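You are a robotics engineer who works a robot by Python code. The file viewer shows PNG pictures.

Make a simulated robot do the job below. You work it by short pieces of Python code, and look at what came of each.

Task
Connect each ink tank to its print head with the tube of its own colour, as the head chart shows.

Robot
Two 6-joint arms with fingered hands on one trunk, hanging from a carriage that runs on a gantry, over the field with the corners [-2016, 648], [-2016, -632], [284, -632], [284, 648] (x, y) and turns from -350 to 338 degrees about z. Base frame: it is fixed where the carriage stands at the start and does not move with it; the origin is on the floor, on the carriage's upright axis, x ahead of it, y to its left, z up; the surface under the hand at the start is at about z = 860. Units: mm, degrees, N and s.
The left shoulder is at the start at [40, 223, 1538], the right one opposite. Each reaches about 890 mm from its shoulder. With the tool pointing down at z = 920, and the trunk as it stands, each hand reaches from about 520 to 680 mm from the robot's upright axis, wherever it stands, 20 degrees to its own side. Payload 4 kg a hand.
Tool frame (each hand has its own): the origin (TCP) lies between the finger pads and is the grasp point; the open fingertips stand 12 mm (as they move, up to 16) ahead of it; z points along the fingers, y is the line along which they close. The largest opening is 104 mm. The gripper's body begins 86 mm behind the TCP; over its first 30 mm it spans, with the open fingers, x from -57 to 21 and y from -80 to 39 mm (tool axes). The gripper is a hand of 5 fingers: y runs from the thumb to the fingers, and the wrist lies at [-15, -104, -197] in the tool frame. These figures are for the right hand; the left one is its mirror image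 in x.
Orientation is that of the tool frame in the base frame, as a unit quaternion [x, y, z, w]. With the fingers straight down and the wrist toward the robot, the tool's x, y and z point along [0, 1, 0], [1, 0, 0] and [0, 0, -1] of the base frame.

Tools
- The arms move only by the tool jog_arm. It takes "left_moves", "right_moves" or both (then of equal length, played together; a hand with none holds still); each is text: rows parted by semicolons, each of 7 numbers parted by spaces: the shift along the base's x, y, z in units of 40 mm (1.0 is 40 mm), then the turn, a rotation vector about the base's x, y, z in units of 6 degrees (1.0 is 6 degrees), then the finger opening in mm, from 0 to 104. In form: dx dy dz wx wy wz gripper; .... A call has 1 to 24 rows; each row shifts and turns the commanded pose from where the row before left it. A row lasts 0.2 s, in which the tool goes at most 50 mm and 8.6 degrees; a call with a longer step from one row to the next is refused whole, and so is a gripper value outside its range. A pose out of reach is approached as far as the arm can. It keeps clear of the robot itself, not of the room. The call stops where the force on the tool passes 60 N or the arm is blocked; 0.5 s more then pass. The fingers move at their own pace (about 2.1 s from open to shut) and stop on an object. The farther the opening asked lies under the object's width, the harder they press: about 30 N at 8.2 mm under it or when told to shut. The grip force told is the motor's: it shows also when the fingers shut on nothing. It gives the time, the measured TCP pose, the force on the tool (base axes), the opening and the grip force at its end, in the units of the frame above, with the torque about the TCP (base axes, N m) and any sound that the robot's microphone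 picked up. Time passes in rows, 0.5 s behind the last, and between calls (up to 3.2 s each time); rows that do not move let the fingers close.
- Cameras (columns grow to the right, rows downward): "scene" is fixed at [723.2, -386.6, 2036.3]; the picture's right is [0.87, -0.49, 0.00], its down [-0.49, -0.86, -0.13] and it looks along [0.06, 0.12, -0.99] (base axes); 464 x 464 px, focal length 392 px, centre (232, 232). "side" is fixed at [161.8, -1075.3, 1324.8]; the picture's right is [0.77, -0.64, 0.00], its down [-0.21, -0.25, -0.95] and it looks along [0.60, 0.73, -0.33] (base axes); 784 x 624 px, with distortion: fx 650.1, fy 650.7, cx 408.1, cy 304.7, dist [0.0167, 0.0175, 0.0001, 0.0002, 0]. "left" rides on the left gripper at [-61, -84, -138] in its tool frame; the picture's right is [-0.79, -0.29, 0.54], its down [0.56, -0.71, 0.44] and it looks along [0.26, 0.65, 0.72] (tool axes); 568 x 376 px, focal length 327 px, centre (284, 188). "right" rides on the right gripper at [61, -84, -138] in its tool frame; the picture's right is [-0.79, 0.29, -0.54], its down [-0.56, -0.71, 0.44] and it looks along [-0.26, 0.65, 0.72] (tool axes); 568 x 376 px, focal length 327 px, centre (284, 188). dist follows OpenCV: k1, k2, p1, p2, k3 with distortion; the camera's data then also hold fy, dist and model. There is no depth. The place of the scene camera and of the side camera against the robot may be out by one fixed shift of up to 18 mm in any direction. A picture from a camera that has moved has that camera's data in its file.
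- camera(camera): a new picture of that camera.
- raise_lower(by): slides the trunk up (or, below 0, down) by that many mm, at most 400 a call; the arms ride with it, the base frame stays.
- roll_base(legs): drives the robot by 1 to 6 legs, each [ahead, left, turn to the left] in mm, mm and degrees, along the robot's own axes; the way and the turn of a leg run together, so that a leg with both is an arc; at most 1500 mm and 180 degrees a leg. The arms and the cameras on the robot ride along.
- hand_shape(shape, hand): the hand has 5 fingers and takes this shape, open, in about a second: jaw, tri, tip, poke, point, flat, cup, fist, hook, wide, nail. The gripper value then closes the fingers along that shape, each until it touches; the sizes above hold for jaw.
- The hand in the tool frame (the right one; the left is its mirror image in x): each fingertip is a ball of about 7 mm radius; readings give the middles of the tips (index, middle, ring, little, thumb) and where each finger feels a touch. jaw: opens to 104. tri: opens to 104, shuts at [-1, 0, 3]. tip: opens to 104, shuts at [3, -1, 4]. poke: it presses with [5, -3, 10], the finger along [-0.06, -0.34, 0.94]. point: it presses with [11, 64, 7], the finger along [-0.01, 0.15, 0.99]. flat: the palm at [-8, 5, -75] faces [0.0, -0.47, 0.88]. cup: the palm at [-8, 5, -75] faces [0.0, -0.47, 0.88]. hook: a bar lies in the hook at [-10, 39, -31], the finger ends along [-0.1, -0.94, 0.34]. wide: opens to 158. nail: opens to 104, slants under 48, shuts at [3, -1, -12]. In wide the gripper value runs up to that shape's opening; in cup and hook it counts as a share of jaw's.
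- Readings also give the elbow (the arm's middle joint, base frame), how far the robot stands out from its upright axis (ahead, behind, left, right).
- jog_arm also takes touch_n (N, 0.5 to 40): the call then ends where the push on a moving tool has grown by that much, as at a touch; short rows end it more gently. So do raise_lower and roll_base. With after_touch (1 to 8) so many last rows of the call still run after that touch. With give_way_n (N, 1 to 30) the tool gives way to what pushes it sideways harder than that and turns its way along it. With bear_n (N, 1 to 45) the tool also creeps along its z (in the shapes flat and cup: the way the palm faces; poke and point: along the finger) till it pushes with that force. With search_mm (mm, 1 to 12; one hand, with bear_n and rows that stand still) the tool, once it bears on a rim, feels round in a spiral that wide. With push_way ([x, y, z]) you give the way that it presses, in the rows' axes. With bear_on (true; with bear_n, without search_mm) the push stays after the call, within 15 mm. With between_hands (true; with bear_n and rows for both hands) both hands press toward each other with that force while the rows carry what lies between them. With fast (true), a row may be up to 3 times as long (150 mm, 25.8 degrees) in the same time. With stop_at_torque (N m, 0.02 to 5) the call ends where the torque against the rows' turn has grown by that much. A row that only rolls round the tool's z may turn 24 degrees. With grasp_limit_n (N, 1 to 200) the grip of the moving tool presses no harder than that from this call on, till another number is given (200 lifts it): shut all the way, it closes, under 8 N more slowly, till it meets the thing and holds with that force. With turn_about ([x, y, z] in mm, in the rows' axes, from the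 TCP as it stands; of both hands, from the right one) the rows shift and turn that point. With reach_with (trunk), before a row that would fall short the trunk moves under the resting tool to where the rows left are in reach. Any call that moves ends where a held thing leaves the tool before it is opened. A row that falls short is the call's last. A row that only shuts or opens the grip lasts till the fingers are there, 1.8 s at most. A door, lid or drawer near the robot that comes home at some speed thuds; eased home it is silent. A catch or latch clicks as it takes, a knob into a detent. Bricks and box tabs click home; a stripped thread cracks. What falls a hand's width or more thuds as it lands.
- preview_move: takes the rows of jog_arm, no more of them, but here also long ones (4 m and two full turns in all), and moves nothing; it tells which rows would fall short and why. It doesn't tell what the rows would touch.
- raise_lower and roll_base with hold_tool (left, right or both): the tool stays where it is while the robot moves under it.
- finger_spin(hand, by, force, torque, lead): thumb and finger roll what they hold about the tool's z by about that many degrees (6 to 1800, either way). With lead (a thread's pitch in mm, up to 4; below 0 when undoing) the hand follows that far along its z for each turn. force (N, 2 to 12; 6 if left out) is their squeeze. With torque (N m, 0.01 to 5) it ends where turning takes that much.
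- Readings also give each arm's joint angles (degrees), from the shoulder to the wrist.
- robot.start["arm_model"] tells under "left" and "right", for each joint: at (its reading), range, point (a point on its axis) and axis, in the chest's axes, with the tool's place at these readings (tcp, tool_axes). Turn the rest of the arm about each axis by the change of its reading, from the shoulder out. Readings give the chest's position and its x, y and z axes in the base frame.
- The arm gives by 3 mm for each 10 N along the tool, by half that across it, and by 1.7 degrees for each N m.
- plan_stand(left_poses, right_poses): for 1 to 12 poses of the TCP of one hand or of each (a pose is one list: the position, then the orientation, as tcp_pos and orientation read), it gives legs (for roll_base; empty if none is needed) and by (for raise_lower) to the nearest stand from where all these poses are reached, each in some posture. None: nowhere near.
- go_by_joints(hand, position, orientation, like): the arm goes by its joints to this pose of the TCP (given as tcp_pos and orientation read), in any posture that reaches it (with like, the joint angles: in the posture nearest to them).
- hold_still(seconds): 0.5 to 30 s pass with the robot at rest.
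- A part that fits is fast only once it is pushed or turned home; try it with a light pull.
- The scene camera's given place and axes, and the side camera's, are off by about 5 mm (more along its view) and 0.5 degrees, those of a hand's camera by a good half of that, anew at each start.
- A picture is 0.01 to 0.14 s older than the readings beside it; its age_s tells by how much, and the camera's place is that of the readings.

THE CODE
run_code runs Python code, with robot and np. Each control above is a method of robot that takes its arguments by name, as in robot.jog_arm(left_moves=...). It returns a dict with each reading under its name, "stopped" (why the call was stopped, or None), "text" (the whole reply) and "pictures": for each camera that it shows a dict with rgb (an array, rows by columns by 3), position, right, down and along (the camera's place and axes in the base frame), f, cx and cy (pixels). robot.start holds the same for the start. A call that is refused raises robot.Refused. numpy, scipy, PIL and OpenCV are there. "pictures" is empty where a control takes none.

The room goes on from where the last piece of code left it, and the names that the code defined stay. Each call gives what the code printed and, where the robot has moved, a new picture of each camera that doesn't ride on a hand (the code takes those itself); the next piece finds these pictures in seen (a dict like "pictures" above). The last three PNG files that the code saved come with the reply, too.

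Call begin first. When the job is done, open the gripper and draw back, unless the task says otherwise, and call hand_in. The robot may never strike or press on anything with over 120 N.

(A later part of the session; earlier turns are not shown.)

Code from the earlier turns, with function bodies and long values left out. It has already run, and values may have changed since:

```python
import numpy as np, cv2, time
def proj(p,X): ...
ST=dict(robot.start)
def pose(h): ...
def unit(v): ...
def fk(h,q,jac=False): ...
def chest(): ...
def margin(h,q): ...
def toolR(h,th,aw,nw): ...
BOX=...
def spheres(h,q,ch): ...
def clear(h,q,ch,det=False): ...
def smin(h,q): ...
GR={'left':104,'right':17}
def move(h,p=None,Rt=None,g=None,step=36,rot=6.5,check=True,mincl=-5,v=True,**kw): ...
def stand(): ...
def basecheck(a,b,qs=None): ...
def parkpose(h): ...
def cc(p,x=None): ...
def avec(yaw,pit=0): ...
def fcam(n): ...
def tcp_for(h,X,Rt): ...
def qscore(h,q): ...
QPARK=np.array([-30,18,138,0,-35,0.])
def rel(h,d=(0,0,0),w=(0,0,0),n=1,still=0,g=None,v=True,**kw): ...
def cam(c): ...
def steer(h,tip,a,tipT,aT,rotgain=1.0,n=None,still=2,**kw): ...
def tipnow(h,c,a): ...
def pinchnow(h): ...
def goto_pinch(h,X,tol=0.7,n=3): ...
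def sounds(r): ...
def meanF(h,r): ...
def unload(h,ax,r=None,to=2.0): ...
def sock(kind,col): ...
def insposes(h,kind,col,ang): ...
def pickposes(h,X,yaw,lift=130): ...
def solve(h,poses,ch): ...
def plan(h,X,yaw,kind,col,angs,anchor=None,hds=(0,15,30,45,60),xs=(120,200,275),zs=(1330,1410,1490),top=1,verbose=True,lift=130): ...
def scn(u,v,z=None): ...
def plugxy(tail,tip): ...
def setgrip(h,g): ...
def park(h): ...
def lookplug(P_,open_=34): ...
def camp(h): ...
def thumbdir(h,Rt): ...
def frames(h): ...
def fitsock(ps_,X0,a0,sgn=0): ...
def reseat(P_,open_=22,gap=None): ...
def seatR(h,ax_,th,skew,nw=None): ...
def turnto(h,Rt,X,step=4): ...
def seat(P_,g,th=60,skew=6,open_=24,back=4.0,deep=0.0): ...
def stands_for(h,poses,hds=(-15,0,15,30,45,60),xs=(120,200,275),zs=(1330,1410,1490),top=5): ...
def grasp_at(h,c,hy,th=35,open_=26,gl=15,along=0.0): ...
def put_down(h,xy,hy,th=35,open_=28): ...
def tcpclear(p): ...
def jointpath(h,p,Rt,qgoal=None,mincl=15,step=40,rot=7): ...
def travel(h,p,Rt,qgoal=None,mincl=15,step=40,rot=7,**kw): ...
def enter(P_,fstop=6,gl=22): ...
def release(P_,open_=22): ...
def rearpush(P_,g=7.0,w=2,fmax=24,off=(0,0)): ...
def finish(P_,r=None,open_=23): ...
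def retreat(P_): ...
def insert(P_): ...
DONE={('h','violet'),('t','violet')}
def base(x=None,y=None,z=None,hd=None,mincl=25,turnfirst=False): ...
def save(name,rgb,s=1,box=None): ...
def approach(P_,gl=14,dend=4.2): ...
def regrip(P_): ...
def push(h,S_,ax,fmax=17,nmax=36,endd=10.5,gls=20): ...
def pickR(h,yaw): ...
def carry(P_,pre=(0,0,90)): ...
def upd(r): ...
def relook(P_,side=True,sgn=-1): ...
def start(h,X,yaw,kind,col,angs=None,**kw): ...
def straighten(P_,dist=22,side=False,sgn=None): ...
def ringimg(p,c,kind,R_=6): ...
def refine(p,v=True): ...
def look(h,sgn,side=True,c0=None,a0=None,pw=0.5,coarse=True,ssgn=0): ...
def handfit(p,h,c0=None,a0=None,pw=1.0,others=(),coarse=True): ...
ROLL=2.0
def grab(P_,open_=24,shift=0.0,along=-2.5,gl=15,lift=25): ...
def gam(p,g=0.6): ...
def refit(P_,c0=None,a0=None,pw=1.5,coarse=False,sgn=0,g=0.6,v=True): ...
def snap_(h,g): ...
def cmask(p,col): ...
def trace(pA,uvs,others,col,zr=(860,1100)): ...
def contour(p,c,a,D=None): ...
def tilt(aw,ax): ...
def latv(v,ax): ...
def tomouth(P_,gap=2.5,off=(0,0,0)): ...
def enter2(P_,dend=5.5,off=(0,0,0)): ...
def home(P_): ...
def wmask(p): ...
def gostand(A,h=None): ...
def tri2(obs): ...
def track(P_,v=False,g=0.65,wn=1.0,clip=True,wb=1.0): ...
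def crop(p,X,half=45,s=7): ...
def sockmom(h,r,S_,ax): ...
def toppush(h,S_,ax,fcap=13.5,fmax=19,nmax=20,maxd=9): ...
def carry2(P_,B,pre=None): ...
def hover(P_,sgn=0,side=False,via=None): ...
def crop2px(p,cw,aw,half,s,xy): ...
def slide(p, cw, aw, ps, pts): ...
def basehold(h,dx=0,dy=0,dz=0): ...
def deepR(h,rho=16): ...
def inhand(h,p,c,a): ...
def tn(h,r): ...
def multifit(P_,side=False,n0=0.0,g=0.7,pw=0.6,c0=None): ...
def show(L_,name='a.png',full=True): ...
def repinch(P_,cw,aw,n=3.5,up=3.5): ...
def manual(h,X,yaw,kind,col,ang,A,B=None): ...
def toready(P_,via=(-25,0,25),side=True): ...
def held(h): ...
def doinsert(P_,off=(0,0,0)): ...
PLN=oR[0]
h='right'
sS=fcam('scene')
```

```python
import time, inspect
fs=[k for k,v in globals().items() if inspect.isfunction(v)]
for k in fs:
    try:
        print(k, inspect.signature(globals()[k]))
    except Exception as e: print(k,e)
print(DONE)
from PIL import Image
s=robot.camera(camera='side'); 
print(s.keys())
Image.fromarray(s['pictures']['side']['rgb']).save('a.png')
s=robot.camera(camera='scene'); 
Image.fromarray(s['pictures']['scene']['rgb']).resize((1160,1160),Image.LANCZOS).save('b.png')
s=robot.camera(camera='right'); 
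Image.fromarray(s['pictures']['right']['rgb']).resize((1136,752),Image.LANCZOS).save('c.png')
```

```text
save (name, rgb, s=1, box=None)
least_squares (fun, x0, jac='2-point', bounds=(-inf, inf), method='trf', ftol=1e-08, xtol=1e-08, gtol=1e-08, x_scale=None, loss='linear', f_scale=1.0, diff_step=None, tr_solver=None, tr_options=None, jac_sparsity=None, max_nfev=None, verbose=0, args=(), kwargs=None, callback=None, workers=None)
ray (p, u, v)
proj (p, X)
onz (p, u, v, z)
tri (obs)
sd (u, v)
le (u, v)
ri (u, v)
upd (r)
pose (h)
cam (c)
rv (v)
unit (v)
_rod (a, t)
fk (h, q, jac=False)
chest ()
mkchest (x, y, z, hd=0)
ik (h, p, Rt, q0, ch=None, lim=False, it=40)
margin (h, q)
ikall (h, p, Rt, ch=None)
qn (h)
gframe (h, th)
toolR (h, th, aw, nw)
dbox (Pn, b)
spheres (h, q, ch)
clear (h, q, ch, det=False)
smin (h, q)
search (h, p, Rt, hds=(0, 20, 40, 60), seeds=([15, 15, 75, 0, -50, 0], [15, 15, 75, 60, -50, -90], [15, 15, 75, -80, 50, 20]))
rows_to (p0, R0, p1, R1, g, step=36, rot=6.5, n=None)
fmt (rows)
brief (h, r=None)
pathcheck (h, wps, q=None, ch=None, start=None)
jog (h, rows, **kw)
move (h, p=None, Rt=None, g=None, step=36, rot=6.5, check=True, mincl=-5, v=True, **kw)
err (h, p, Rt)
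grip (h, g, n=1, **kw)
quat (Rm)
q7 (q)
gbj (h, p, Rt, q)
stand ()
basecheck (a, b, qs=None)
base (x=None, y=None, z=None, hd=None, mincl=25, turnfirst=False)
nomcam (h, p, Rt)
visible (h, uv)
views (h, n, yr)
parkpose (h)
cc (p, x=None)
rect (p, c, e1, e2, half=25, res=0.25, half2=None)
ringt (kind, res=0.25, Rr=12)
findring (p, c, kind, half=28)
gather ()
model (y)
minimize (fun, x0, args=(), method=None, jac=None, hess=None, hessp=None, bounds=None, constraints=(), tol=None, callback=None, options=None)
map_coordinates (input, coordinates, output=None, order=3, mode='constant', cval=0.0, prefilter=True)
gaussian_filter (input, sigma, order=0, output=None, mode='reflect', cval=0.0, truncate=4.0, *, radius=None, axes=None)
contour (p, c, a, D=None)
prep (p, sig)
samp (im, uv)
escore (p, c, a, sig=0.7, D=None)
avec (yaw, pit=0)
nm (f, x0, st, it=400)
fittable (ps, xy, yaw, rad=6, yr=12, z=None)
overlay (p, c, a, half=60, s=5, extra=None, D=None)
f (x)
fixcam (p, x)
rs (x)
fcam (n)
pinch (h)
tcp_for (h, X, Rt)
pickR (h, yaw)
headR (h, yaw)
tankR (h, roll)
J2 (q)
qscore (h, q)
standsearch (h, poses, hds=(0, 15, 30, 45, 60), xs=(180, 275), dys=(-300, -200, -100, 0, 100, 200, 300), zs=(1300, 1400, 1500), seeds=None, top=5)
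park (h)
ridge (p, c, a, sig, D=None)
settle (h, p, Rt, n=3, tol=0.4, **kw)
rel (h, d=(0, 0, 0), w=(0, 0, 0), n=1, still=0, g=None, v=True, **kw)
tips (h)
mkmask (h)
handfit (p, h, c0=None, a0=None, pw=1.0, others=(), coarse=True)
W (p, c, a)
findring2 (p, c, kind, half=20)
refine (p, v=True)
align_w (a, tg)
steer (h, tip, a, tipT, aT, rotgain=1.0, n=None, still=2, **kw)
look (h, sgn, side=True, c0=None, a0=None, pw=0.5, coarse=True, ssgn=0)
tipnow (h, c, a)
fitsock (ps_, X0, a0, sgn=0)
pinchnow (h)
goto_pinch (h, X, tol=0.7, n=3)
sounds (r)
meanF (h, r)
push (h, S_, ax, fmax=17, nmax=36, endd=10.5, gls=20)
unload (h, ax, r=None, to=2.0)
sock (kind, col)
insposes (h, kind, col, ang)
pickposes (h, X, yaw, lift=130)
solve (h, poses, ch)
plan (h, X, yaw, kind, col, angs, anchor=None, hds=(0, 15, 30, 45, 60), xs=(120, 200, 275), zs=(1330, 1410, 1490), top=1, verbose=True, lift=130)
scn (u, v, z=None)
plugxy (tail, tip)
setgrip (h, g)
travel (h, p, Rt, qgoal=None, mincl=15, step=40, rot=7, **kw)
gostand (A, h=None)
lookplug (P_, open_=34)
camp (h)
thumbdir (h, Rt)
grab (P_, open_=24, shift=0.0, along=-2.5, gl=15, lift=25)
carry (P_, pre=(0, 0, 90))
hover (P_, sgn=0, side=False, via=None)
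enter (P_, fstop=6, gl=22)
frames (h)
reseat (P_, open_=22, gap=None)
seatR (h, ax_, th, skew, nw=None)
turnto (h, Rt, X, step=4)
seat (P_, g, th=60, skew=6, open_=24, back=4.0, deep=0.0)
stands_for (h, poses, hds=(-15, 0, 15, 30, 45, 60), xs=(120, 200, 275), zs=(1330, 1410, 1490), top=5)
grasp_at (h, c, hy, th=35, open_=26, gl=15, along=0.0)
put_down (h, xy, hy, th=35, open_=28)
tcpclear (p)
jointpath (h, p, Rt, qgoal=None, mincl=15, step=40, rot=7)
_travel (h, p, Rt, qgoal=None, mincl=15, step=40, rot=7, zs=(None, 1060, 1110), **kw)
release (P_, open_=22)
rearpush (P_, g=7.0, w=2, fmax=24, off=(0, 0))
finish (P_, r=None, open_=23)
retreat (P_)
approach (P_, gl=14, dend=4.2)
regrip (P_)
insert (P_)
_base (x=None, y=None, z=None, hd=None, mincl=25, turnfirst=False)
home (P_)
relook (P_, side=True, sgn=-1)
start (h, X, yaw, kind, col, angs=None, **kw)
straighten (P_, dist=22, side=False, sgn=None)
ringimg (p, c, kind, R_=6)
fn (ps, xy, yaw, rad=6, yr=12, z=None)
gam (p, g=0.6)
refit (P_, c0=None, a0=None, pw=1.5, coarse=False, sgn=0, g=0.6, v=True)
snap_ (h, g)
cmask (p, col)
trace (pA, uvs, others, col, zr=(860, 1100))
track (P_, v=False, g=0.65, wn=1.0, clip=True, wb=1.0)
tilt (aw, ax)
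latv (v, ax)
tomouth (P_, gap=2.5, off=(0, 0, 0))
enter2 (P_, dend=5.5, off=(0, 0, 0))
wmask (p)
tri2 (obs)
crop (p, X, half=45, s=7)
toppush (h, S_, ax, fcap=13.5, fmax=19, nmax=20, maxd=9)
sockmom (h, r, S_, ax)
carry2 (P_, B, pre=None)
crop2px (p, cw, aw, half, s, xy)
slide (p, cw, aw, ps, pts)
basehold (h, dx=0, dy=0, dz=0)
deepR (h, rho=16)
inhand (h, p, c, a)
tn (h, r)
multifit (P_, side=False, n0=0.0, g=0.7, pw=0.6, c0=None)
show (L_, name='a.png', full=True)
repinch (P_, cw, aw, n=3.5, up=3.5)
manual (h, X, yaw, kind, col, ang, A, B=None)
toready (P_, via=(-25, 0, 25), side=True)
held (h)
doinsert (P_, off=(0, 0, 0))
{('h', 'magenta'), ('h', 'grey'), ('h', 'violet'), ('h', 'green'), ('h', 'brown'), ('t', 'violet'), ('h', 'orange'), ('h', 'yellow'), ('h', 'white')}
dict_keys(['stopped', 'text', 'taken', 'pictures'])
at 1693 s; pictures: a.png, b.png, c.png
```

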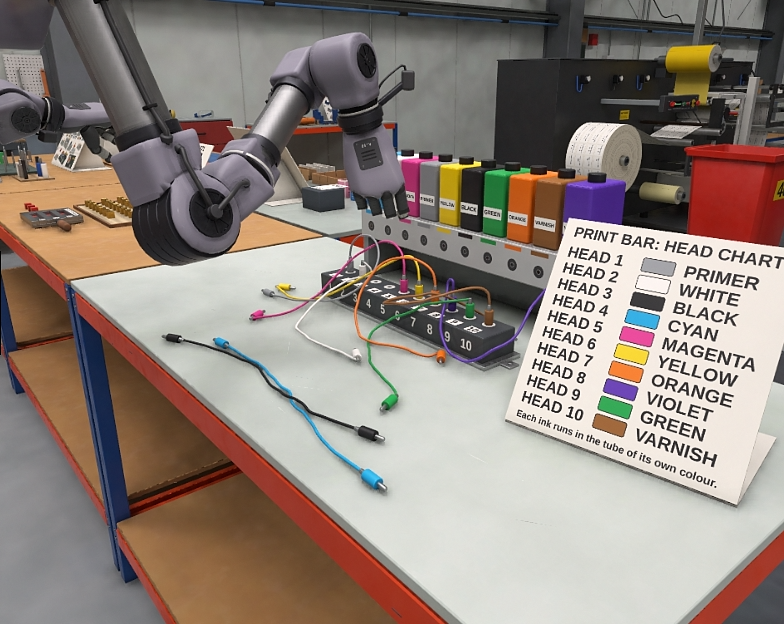

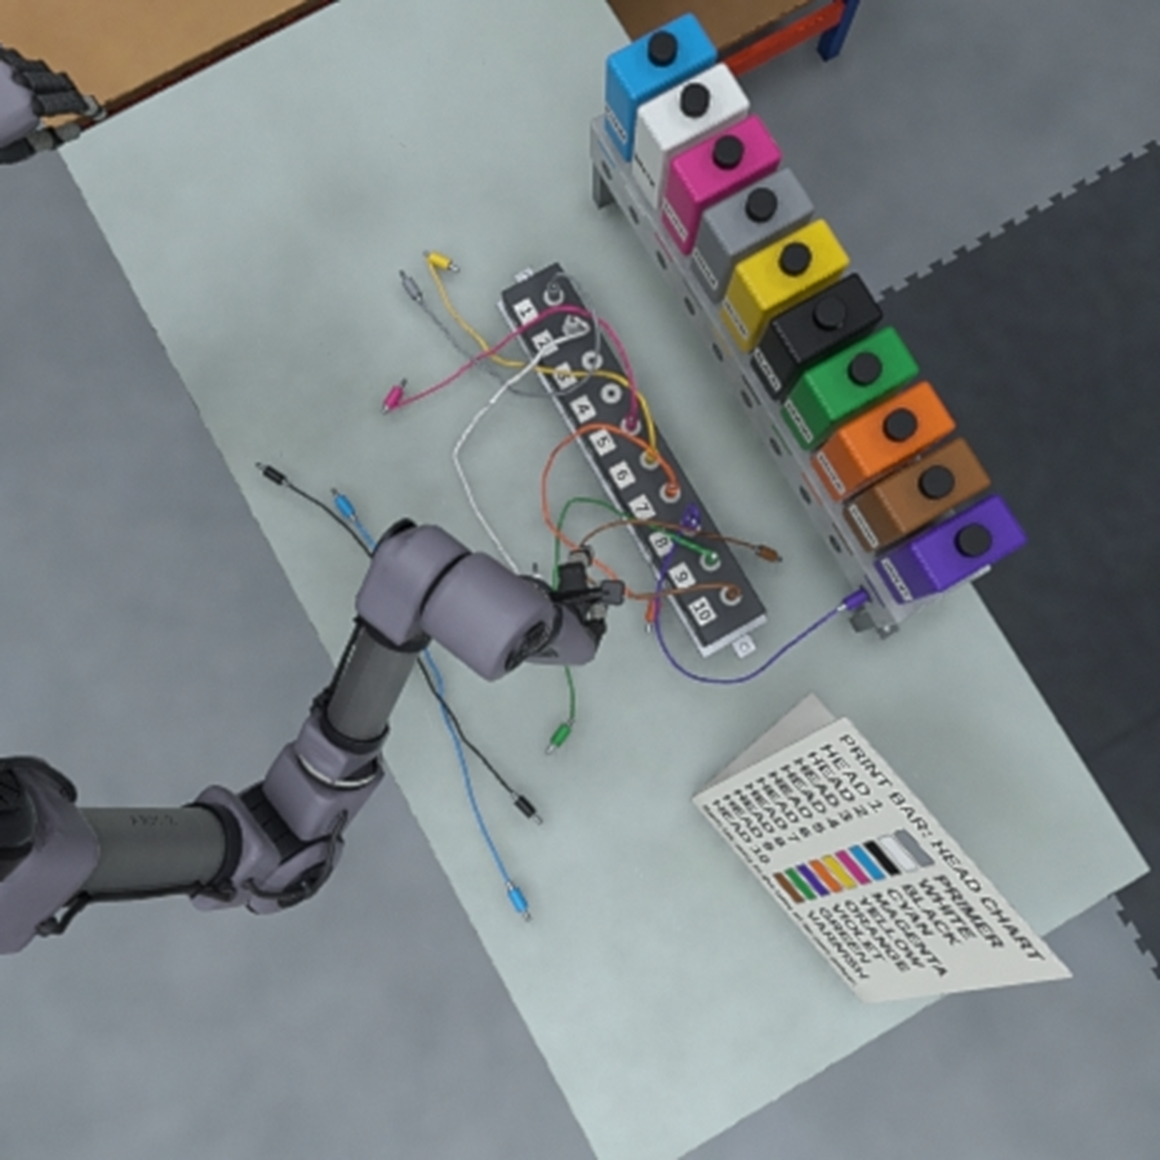

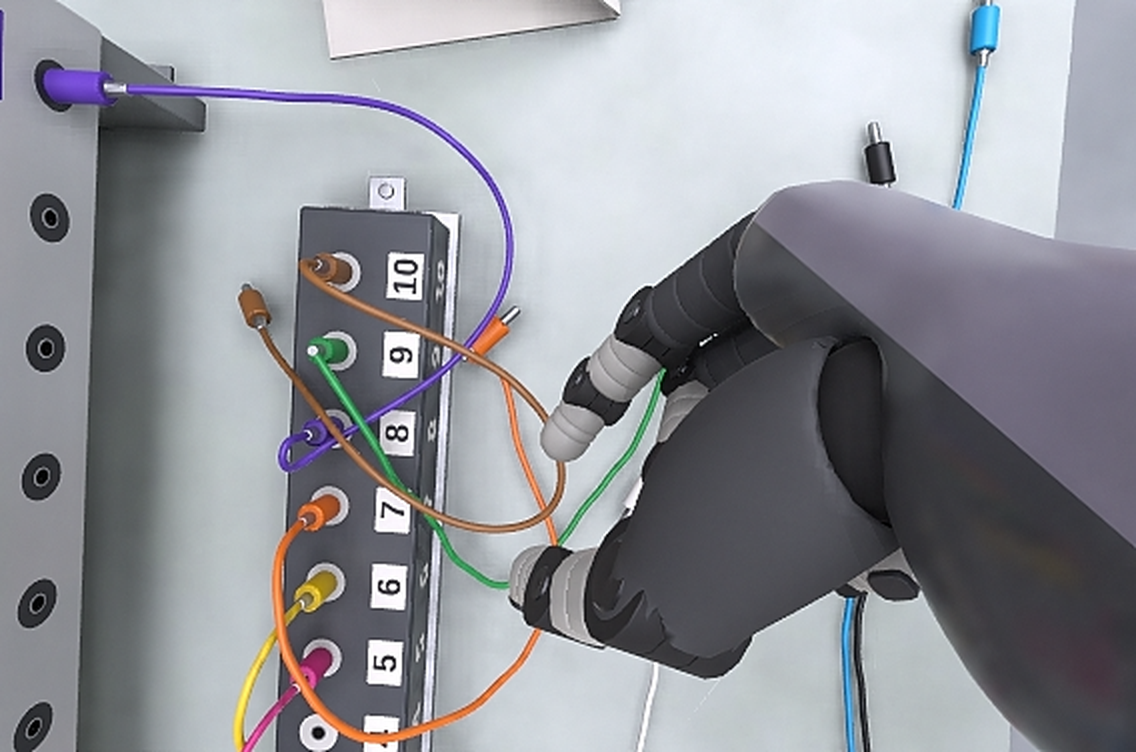

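```python
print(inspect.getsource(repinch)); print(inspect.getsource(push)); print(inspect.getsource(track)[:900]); print(ROLL, BOX)
pA=refine(cc(cam('right')));ps=fcam('side');pc=fcam('scene')
uvs=np.array([(330,290),(370,308),(410,327),(450,346),(500,375),(530,398),(561,475),(550,510),(520,527),(480,526),(440,513),(400,488),(365,458),(330,420),(300,385),(272,345)])/2
T=trace(pA,uvs,[ps,pc],'brown',(860,1060))
im=cv2.resize(ps['rgb'],None,fx=4,fy=4,interpolation=cv2.INTER_CUBIC)
for q in proj(ps,T): cv2.circle(im,(int(q[0]*4),int(q[1]*4)),3,(255,0,0),-1)
save('a.png',im[950:1550,1300:2250])
im=cv2.resize(pc['rgb'],None,fx=8,fy=8,interpolation=cv2.INTER_CUBIC)
for q in proj(pc,T): cv2.circle(im,(int(q[0]*8),int(q[1]*8)),3,(255,0,0),-1)
save('b.png',im[1450:2250,1650:2650])
```

```text
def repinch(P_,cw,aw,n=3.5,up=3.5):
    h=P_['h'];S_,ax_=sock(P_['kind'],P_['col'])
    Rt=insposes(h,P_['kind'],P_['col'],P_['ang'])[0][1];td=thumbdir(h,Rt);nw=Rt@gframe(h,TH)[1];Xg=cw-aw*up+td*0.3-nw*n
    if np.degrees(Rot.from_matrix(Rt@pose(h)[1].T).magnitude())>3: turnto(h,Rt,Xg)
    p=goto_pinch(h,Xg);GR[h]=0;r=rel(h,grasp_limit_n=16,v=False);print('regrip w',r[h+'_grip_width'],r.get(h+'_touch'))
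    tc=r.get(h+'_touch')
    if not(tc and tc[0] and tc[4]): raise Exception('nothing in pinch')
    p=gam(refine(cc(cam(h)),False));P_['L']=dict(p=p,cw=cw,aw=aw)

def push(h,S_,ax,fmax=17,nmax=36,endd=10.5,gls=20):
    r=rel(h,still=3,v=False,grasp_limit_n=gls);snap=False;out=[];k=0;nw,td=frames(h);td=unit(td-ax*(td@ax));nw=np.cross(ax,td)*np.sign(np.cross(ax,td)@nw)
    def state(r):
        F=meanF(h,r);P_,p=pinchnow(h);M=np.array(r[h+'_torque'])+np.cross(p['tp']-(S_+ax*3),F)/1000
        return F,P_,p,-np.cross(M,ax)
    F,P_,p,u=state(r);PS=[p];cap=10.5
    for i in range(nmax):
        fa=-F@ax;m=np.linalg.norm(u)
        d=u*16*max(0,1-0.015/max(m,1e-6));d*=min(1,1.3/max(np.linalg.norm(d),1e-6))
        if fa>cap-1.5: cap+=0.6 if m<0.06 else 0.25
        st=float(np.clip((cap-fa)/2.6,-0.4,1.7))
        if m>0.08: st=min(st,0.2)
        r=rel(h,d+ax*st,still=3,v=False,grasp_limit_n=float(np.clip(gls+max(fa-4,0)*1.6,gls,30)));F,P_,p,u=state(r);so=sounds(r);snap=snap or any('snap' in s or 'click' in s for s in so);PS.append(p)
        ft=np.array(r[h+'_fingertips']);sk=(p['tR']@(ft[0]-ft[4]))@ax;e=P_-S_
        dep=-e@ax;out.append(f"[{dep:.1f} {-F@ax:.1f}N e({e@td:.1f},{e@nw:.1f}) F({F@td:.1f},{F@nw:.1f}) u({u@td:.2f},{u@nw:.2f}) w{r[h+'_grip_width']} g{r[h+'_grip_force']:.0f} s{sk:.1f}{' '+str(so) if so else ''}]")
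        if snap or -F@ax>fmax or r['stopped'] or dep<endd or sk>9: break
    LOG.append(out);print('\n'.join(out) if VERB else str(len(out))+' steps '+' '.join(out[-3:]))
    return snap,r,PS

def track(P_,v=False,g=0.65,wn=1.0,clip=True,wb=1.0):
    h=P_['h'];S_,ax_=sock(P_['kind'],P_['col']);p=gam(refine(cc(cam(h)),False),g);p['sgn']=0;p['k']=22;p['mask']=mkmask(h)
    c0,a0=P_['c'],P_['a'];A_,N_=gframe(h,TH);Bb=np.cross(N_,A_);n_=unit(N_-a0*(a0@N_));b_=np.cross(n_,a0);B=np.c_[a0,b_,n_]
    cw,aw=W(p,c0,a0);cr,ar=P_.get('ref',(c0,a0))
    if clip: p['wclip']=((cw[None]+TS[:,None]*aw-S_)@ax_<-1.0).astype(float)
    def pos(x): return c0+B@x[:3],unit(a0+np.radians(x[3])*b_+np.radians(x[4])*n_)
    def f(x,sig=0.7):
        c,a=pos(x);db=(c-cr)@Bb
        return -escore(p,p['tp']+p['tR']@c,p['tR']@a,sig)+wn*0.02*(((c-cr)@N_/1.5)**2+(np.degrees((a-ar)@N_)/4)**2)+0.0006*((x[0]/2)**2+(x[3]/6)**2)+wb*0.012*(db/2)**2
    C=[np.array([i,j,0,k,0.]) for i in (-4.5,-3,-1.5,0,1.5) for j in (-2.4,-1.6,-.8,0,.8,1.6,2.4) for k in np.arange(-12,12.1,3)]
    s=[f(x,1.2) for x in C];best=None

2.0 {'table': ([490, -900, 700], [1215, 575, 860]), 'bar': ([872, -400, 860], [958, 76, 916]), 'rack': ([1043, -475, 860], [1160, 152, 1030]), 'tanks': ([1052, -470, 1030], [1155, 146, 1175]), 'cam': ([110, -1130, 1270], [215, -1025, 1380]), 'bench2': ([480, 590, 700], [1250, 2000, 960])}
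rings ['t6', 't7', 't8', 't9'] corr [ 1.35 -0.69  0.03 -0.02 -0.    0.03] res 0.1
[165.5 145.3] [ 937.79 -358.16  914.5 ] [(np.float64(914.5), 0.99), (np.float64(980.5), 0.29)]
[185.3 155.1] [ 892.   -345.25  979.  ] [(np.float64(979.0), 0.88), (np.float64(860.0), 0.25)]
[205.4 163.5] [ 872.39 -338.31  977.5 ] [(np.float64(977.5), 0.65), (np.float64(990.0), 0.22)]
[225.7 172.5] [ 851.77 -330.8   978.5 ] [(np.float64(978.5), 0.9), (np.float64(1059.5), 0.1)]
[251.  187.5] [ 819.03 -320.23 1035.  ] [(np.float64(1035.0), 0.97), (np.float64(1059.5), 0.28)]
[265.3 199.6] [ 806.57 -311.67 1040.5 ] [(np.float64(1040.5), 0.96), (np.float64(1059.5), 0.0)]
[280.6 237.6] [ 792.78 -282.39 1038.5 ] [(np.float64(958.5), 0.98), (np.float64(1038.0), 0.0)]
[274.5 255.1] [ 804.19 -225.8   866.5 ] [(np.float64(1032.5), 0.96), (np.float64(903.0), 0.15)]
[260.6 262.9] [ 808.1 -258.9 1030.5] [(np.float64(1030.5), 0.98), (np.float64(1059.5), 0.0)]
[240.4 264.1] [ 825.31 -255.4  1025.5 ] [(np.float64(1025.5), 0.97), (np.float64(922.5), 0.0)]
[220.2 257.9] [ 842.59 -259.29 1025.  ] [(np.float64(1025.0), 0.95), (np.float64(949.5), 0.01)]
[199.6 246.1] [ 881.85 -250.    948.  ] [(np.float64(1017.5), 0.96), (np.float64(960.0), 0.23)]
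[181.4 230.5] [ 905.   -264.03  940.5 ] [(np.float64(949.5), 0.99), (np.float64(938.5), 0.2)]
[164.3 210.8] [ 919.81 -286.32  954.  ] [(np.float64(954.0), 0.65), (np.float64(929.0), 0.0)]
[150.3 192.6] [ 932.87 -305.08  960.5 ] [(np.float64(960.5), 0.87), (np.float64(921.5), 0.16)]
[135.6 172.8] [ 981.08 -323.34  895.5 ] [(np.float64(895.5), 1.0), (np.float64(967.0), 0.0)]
at 1693 s; pictures: a.png, b.png
```

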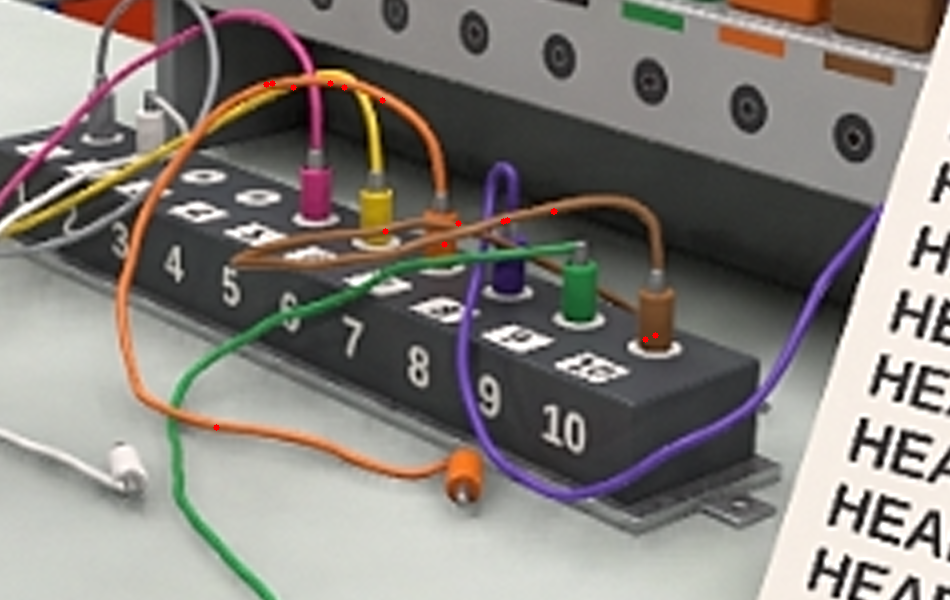

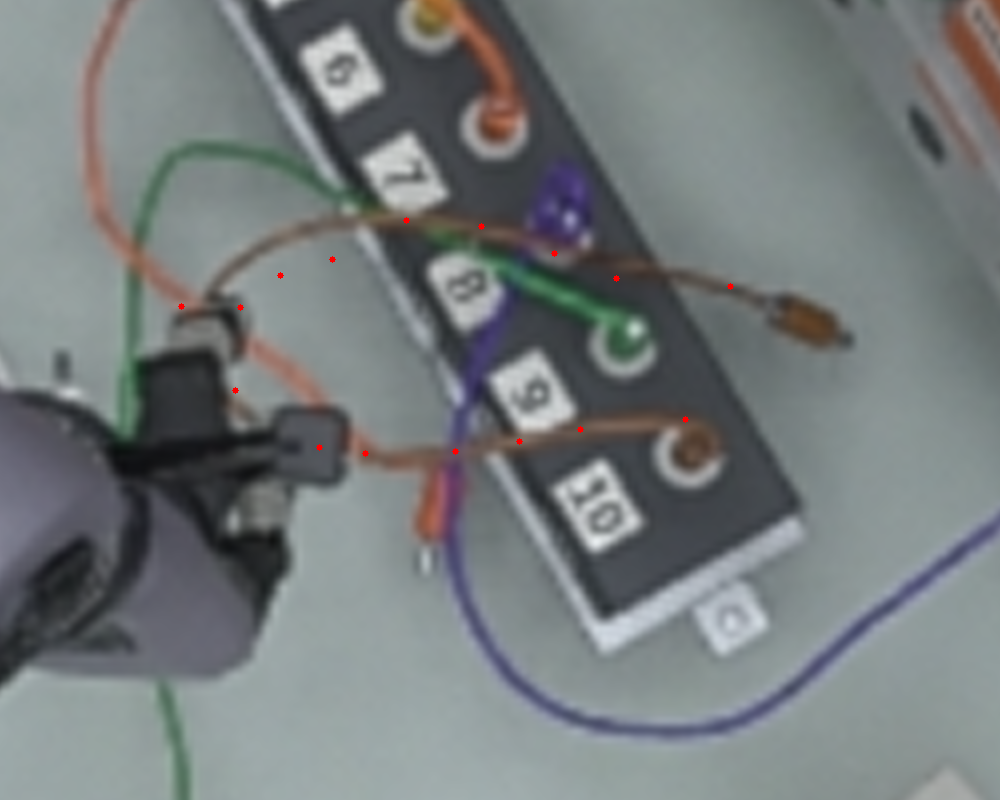

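```python
T=trace(pA,uvs[1:14],[ps,pc],'brown',(938,988))
for ang in (35,45,55):
    print('ang',ang)
    IP=insposes('left','t','brown',ang)
    res=stands_for('left',IP,hds=(-15,0,15,30,45),xs=(200,275),zs=(1330,1410,1490),top=5)
print(QPARK)
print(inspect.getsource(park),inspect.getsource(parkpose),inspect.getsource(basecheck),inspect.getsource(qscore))
```

```text
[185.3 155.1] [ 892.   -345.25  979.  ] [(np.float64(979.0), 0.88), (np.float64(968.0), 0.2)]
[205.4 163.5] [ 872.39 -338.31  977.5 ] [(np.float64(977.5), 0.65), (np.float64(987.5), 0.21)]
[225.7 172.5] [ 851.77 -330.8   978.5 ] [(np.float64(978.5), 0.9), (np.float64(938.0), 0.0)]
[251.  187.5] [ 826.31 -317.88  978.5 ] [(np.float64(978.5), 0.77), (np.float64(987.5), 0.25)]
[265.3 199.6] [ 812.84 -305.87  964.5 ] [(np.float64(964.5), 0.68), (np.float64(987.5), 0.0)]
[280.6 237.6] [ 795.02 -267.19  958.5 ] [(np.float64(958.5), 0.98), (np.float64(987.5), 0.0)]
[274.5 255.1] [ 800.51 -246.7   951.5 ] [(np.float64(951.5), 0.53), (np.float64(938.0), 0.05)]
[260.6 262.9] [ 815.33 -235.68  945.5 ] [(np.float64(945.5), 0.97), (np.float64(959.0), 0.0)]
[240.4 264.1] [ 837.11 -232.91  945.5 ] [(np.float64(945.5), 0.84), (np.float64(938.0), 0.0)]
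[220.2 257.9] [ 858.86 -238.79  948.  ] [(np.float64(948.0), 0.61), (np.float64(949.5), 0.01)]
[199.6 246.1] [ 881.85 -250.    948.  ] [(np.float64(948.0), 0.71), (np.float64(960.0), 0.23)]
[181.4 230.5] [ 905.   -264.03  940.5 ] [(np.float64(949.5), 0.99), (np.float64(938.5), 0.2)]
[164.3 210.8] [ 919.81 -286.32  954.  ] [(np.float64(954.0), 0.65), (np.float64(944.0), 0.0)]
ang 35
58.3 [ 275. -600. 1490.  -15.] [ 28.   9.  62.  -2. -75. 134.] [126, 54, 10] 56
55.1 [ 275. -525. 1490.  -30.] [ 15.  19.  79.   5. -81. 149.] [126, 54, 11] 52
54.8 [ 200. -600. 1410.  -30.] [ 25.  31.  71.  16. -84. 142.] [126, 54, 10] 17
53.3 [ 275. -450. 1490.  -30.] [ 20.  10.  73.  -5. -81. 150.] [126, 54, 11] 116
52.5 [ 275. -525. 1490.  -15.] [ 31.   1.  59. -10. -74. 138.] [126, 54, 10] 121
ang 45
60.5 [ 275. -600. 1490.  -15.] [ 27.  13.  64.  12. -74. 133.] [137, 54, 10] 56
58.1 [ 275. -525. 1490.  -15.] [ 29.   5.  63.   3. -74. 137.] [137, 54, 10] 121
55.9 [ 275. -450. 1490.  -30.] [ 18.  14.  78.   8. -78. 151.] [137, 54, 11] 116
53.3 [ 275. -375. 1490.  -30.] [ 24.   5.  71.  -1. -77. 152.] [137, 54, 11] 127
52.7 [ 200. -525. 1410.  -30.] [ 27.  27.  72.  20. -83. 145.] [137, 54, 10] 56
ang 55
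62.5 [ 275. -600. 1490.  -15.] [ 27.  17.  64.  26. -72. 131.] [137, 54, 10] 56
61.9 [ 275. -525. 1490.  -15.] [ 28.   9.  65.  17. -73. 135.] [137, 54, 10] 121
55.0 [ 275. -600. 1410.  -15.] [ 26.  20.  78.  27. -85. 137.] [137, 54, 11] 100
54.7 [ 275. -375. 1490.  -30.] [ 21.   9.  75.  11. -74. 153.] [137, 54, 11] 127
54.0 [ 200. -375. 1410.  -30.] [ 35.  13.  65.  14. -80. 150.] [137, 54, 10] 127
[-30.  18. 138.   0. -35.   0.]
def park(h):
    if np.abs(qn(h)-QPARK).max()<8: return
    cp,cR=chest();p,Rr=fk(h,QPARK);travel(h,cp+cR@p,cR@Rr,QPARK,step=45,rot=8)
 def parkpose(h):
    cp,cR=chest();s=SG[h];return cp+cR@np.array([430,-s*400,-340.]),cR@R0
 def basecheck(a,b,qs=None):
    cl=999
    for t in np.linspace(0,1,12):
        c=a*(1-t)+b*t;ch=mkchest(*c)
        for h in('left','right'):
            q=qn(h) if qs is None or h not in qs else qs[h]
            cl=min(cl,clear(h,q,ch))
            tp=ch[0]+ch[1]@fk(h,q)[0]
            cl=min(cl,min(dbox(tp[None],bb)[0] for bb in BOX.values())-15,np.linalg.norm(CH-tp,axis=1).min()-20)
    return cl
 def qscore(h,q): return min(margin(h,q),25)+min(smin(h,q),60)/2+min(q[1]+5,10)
at 1693 s; pictures: none, as the robot has not moved
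```

```python
h='left'
def TP(h,X,yaw,th=15):
    Rt=toolR(h,th,avec(yaw),[0,0,-1]);return tcp_for(h,X,Rt),Rt
poses=[TP(h,[850,-236,990],-15),TP(h,[850,-236,935],-15),TP(h,[900,-290,1100],-30),TP(h,[760,-360,1000],-90),TP(h,[760,-330,930],-90)]
res=stands_for(h,poses,hds=(0,15,30),xs=(120,200,275),zs=(1330,1410,1490),top=8)
print()
PP=pickposes(h,[750,-480],-90);Rd=deepR(h)
res=stands_for(h,PP+[(tcp_for(h,[882.5,-375,950],Rd),Rd),(tcp_for(h,[882.5,-375,918],Rd),Rd)],hds=(0,15,30,45),xs=(120,200,275),zs=(1330,1410,1490),top=8)
```

```text
65.0 [ 200. -600. 1490.  -15.] [ 24.  13.  49. -29. -69. 113.] [107, 60, 147, 137, 90] 32
63.9 [ 200. -525. 1490.  -15.] [ 26.   6.  49. -36. -73. 117.] [107, 60, 147, 137, 90] 66
63.2 [ 120. -600. 1330.  -15.] [ 40.  16.  53. -26. -84. 100.] [107, 60, 147, 137, 90] 66
62.9 [ 120. -525. 1490.  -30.] [ 28.  21.  39. -22. -70. 122.] [107, 60, 147, 137, 90] 27
61.8 [ 120. -525. 1410.  -15.] [ 42.   7.  35. -35. -74. 113.] [107, 60, 147, 137, 90] 66
61.4 [ 275. -600. 1490.  -15.] [  8.  14.  72. -27. -77. 113.] [107, 60, 147, 137, 90] 56
61.0 [ 120. -450. 1490.  -30.] [ 32.  15.  35. -29. -73. 126.] [107, 60, 147, 137, 90] 66
60.9 [ 120. -525. 1330.  -15.] [ 41.   8.  52. -33. -87. 104.] [107, 60, 147, 137, 90] 66

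65.0 [ 120. -450. 1330.  -30.] [  6.   6.  98.   3. -60.  58.] [49, 14, 118, 37, 5] 31
64.6 [ 120. -300. 1330.  -45.] [  7.   5.  93. -10. -60.  74.] [49, 14, 105, 37, 5] 31
64.4 [ 120. -375. 1330.  -45.] [ -2.  15. 102.  -1. -59.  78.] [49, 14, 104, 37, 5] 31
64.2 [ 120. -600. 1330.  -15.] [ 11.  10.  93.  19. -61.  41.] [49, 14, 118, 37, 5] 31
62.8 [ 120. -525. 1330.  -30.] [ -1.  19. 102.  14. -57.  62.] [49, 14, 118, 37, 5] 31
59.6 [ 200. -600. 1410.  -15.] [ -3.   7.  95.  17. -50.  39.] [49, 14, 118, 37, 5] 31
58.7 [ 200. -600. 1330.  -15.] [ -3.   9. 109.  16. -63.  44.] [49, 14, 118, 37, 5] 31
57.2 [ 120. -450. 1410.  -30.] [  6.   5.  83.   3. -46.  57.] [49, 14, 118, 37, 5] 31
at 1693 s; pictures: none, as the robot has not moved
```

```python
gostand([120,-450,1490,-30],'left')
print(stand())
GR[h]=32
X=np.array([850,-236,947.])
p_,R_=TP(h,X+[0,0,50],-15)
q=solve(h,[(p_,R_)],chest())[1][0]
travel(h,p_,R_,q);rel(h,still=2,v=False)
pB=refine(cc(cam(h)));ps=fcam('side');pc=fcam('scene')
im=cv2.resize(pB['rgb'],None,fx=2,fy=2,interpolation=cv2.INTER_CUBIC)
for q in proj(pB,T): cv2.circle(im,(int(q[0]*2),int(q[1]*2)),3,(255,0,0),-1)
save('a.png',im)
```

```text
right p [ 741.4 -258.1 1162.7] F [-0.4, 0.5, 0.3] w 25.2 gf 0.0 q [-30.  17. 138.   1. -35.  -1.] | stop: None []
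stand [ 116.6 -450.1 1490.    15.8]
stand [ 118.6 -455.1 1490.   -29.6]
[ 118.6 -455.1 1490.   -29.6]
left p [ 848.9 -235.5 1000.8] F [-0.2, -0.4, 0.8] w 30.8 gf 0.1 q [ 30.  16.  51. -26. -84. 118.] | stop: None []
rings ['h3', 't5'] corr [ 0.88  0.1  -0.46 -0.02  0.04 -0.08] res 0.04000000000000001
at 1707 s; pictures: scene, side, a.png
```

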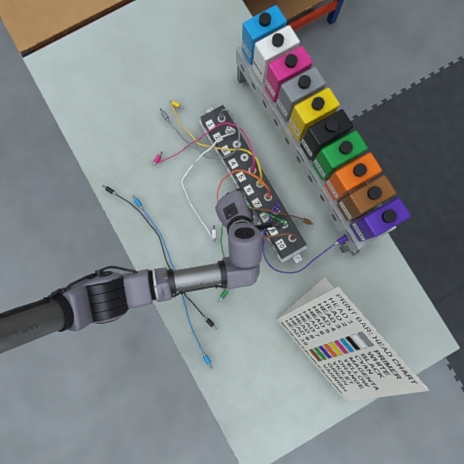

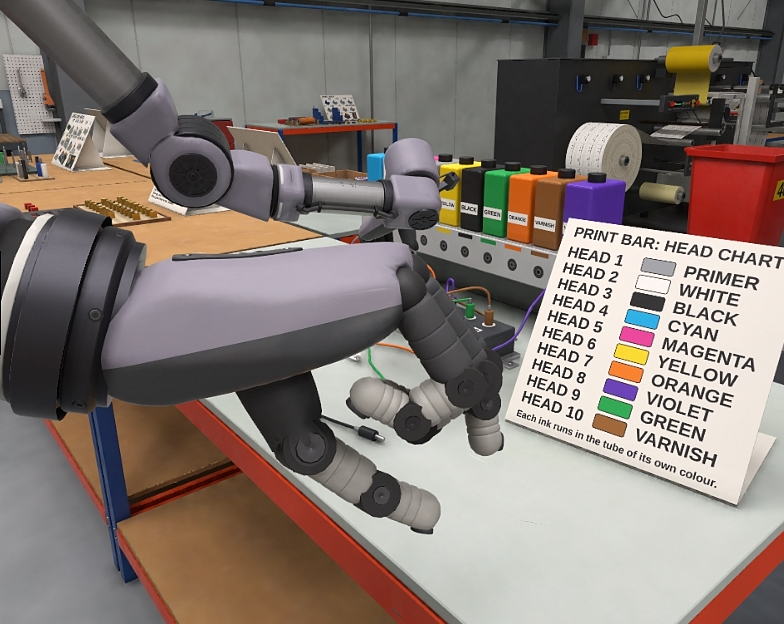

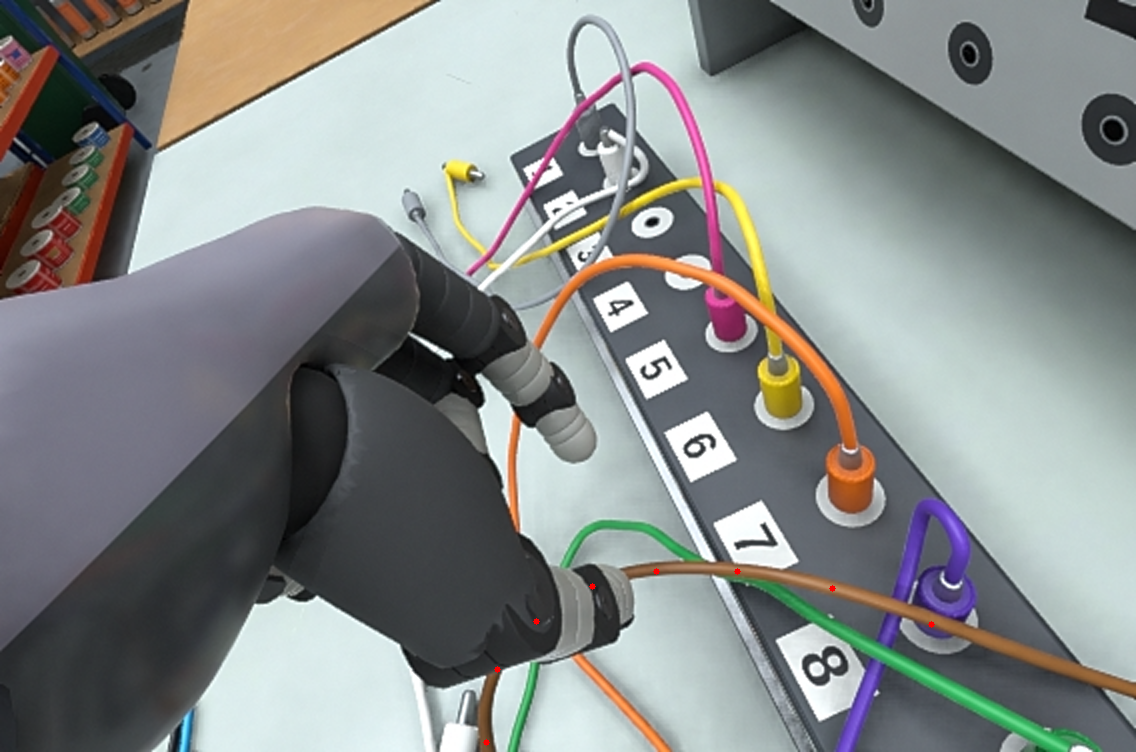

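```python
G=np.array([852,-236.5,936.])
P0,p=camp(h);rel(h,G+[0,0,20]-P0,n=4,still=2,v=False)
P0,p1=camp(h);rel(h,G-P0,n=3,still=2,v=False)
P0,p2=camp(h);print(P0-G,meanF(h,ST))
GR[h]=0;r=rel(h,grasp_limit_n=10);print(r.get(h+'_touch'))
rel(h,(0,0,45),n=5,still=2);p3=cc(cam(h))
save('a.png',np.vstack([np.hstack([p1['rgb'],p2['rgb']]),np.hstack([p3['rgb'],fcam('side')['rgb'][100:476,150:718]])]),1.2)
```

```text
[ 0.16 -0.7  -1.84] [ 0.21 -0.06  0.05]
left p [ 849.4 -234.4  934.6] F [-0.08, 0.03, 0.03] w 0.0 gf 10.2 q [ 35.  15.  30. -30. -70. 126.] | stop: None []
None
left p [ 846.2 -232.9  981.6] F [-0.06, 0.03, 0.12] w 0.0 gf 10.3 q [ 30.  16.  47. -26. -81. 120.] | stop: None []
at 1714 s; pictures: scene, side, a.png
```

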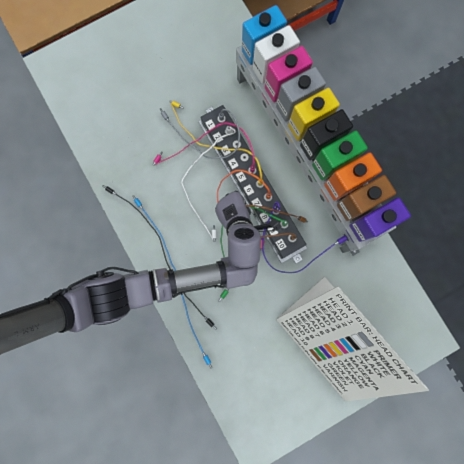

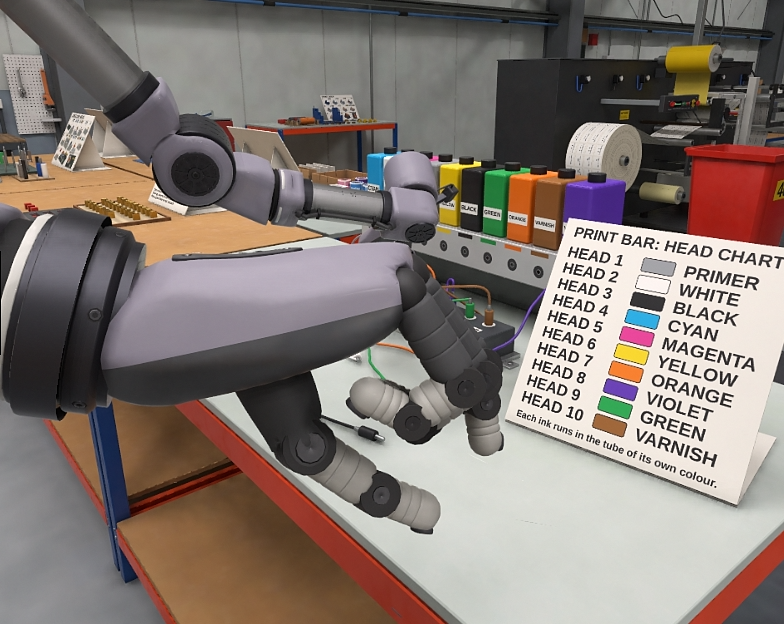

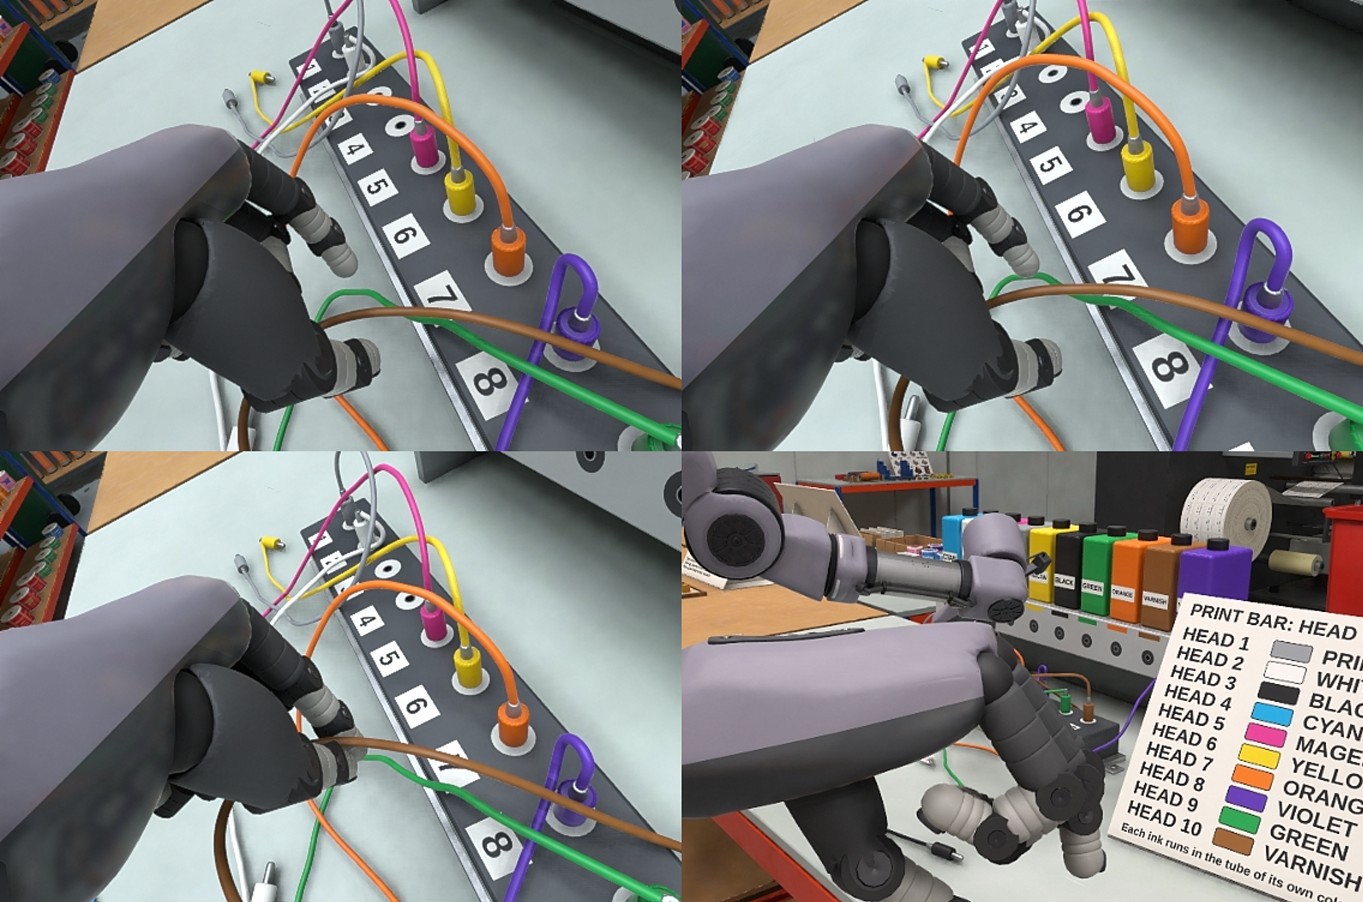

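```python
ps=fcam('side')
print(pose('right')[0],ST['right_elbow'] if 'right_elbow' in ST else [k for k in ST if 'right' in k])
def occl(h,q,ch,targets):
    Pn,r=spheres(h,q,ch);o=ps['position'];m=1e9
    for X in targets:
        d=unit(X-o);t=np.clip((Pn-o)@d,0,np.linalg.norm(X-o));m=min(m,(np.linalg.norm(Pn-o-t[:,None]*d,axis=1)-r).min())
    return m
TG=np.array([[1020,-380,990],[880,-375,930],[750,-480,870],[850,-250,1150],[850,-250,950],[1020,100,990]],float)
ch=chest();out=[]
for j1 in (-50,-30,-10,10,30):
  for j2 in (-20,-10,0,18):
    for j3 in (120,138,150):
      for j5 in (-35,0):
        q=np.array([j1,j2,j3,0,j5,0.]);p,_=fk('right',q);p=ch[0]+ch[1]@p
        out.append((round(occl('right',q,ch,TG)),round(clear('right',q,ch)),round(smin('right',q)),round(margin('right',q)),q,p.round()))
out.sort(key=lambda t:-min(t[0],t[1]))
for o in out[:14]: print(o)
print(robot.start['arm_model']['right'])
```

```text
[ 321.3 -920.1 1162.7] [-126.2, -686.3, 1189.9]
(256, 290, 87, 13, array([-50., -10., 120.,   0., -35.,   0.]), array([ 154., -731.,  908.]))
(255, 300, 85, 3, array([-50., -20., 120.,   0., -35.,   0.]), array([ 180., -691.,  911.]))
(252, 256, 87, 16, array([-50.,   0., 120.,   0., -35.,   0.]), array([ 133., -774.,  911.]))
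(231, 189, 82, 16, array([-50.,  18., 120.,   0., -35.,   0.]), array([ 111., -855.,  929.]))
(180, 279, 2, 3, array([-50., -20., 120.,   0.,   0.,   0.]), array([ 237., -777.,  998.]))
(174, 260, 1, 13, array([-50., -10., 120.,   0.,   0.,   0.]), array([ 226., -799.,  999.]))
(166, 241, 0, 16, array([-50.,   0., 120.,   0.,   0.,   0.]), array([ 218., -823., 1003.]))
(153, 238, 67, 3, array([-50., -20., 138.,   0., -35.,   0.]), array([ 223., -775., 1038.]))
(145, 223, 66, 6, array([-50., -10., 138.,   0., -35.,   0.]), array([ 213., -795., 1040.]))
(143, 189, 2, 16, array([-50.,  18., 120.,   0.,   0.,   0.]), array([ 212., -865., 1017.]))
(135, 202, 61, 6, array([-50.,   0., 138.,   0., -35.,   0.]), array([ 207., -816., 1044.]))
(123, 125, 39, -6, array([ 10., -10., 150.,   0., -35.,   0.]), array([ 390., -914., 1526.]))
(123, 125, 1, -6, array([ 10., -10., 150.,   0.,   0.,   0.]), array([ 301., -885., 1622.]))
(118, 139, 42, -6, array([ 10., -20., 150.,   0., -35.,   0.]), array([ 395., -908., 1520.]))
{'at': [6.37, 16.63, 0.0, 105.95, 14.78, -74.74, 4.66], 'range': [[-66.0, 170.0], [-23.0, 147.0], [0.0, 0.0], [2.0, 144.0], [-164.0, 164.0], [-115.0, 115.0], [-172.0, 172.0]], 'point': [[40.0, -152.3, 0.0], [40.0, -223.0, 0.0], [51.0, -252.5, -98.3], [106.7, -321.5, -324.3], [209.6, -322.0, -314.7], [408.2, -367.9, -234.2], [441.3, -367.9, -278.2]], 'axis': [[0.0, -1.0, 0.0], [-0.9938, 0.0, -0.111], [0.0, 0.0, 0.0], [-0.0318, -0.9582, 0.2844], [0.9263, 0.0786, 0.3684], [0.065, -0.9967, 0.0492], [0.6018, -0.0002, -0.7987]], 'slides': [False, False, False, False, False, False, False], 'tcp': [512.7, -352.9, -431.5], 'tool_axes': [[-0.0002, 1.0, -0.0004], [1.0, 0.0002, 0.0], [0.0, -0.0004, -1.0]]}
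at 1714 s; pictures: none, as the robot has not moved
```

```python
def toq(h,q):
    cp,cR=chest();p,Rr=fk(h,np.array(q,float));travel(h,cp+cR@p,cR@Rr,np.array(q,float),step=45,rot=8)
QLOW=np.array([-46,2,134,0,-35,0.])
toq('right',QLOW)
h='left'
move(h,*TP(h,[865,-262,1080],-25),step=12,rot=3);rel(h,still=3)
p3=cc(cam(h));ps=fcam('side')
save('a.png',np.hstack([cv2.resize(p3['rgb'],None,fx=1.4,fy=1.4),cv2.resize(ps['rgb'][150:413,300:600],None,fx=2,fy=2,interpolation=cv2.INTER_CUBIC)]))
```

```text
right p [ 219.8 -830.7 1028.1] F [-0.3, 0.1, -0.5] w 25.2 gf 0.1 q [-46.   2. 134.   0. -35.   0.] | stop: None []
left p [ 863.7 -259.4 1081.4] F [0.0, 0.2, 0.0] w 0.0 gf 9.4 q [ 30.  17.  67. -24. -91. 104.] | stop: None []
left p [ 863.7 -259.4 1081.5] F [0.17, -0.3, 0.07] w 0.0 gf 9.9 q [ 30.  17.  67. -24. -91. 104.] | stop: None []
at 1719 s; pictures: scene, side, a.png
```

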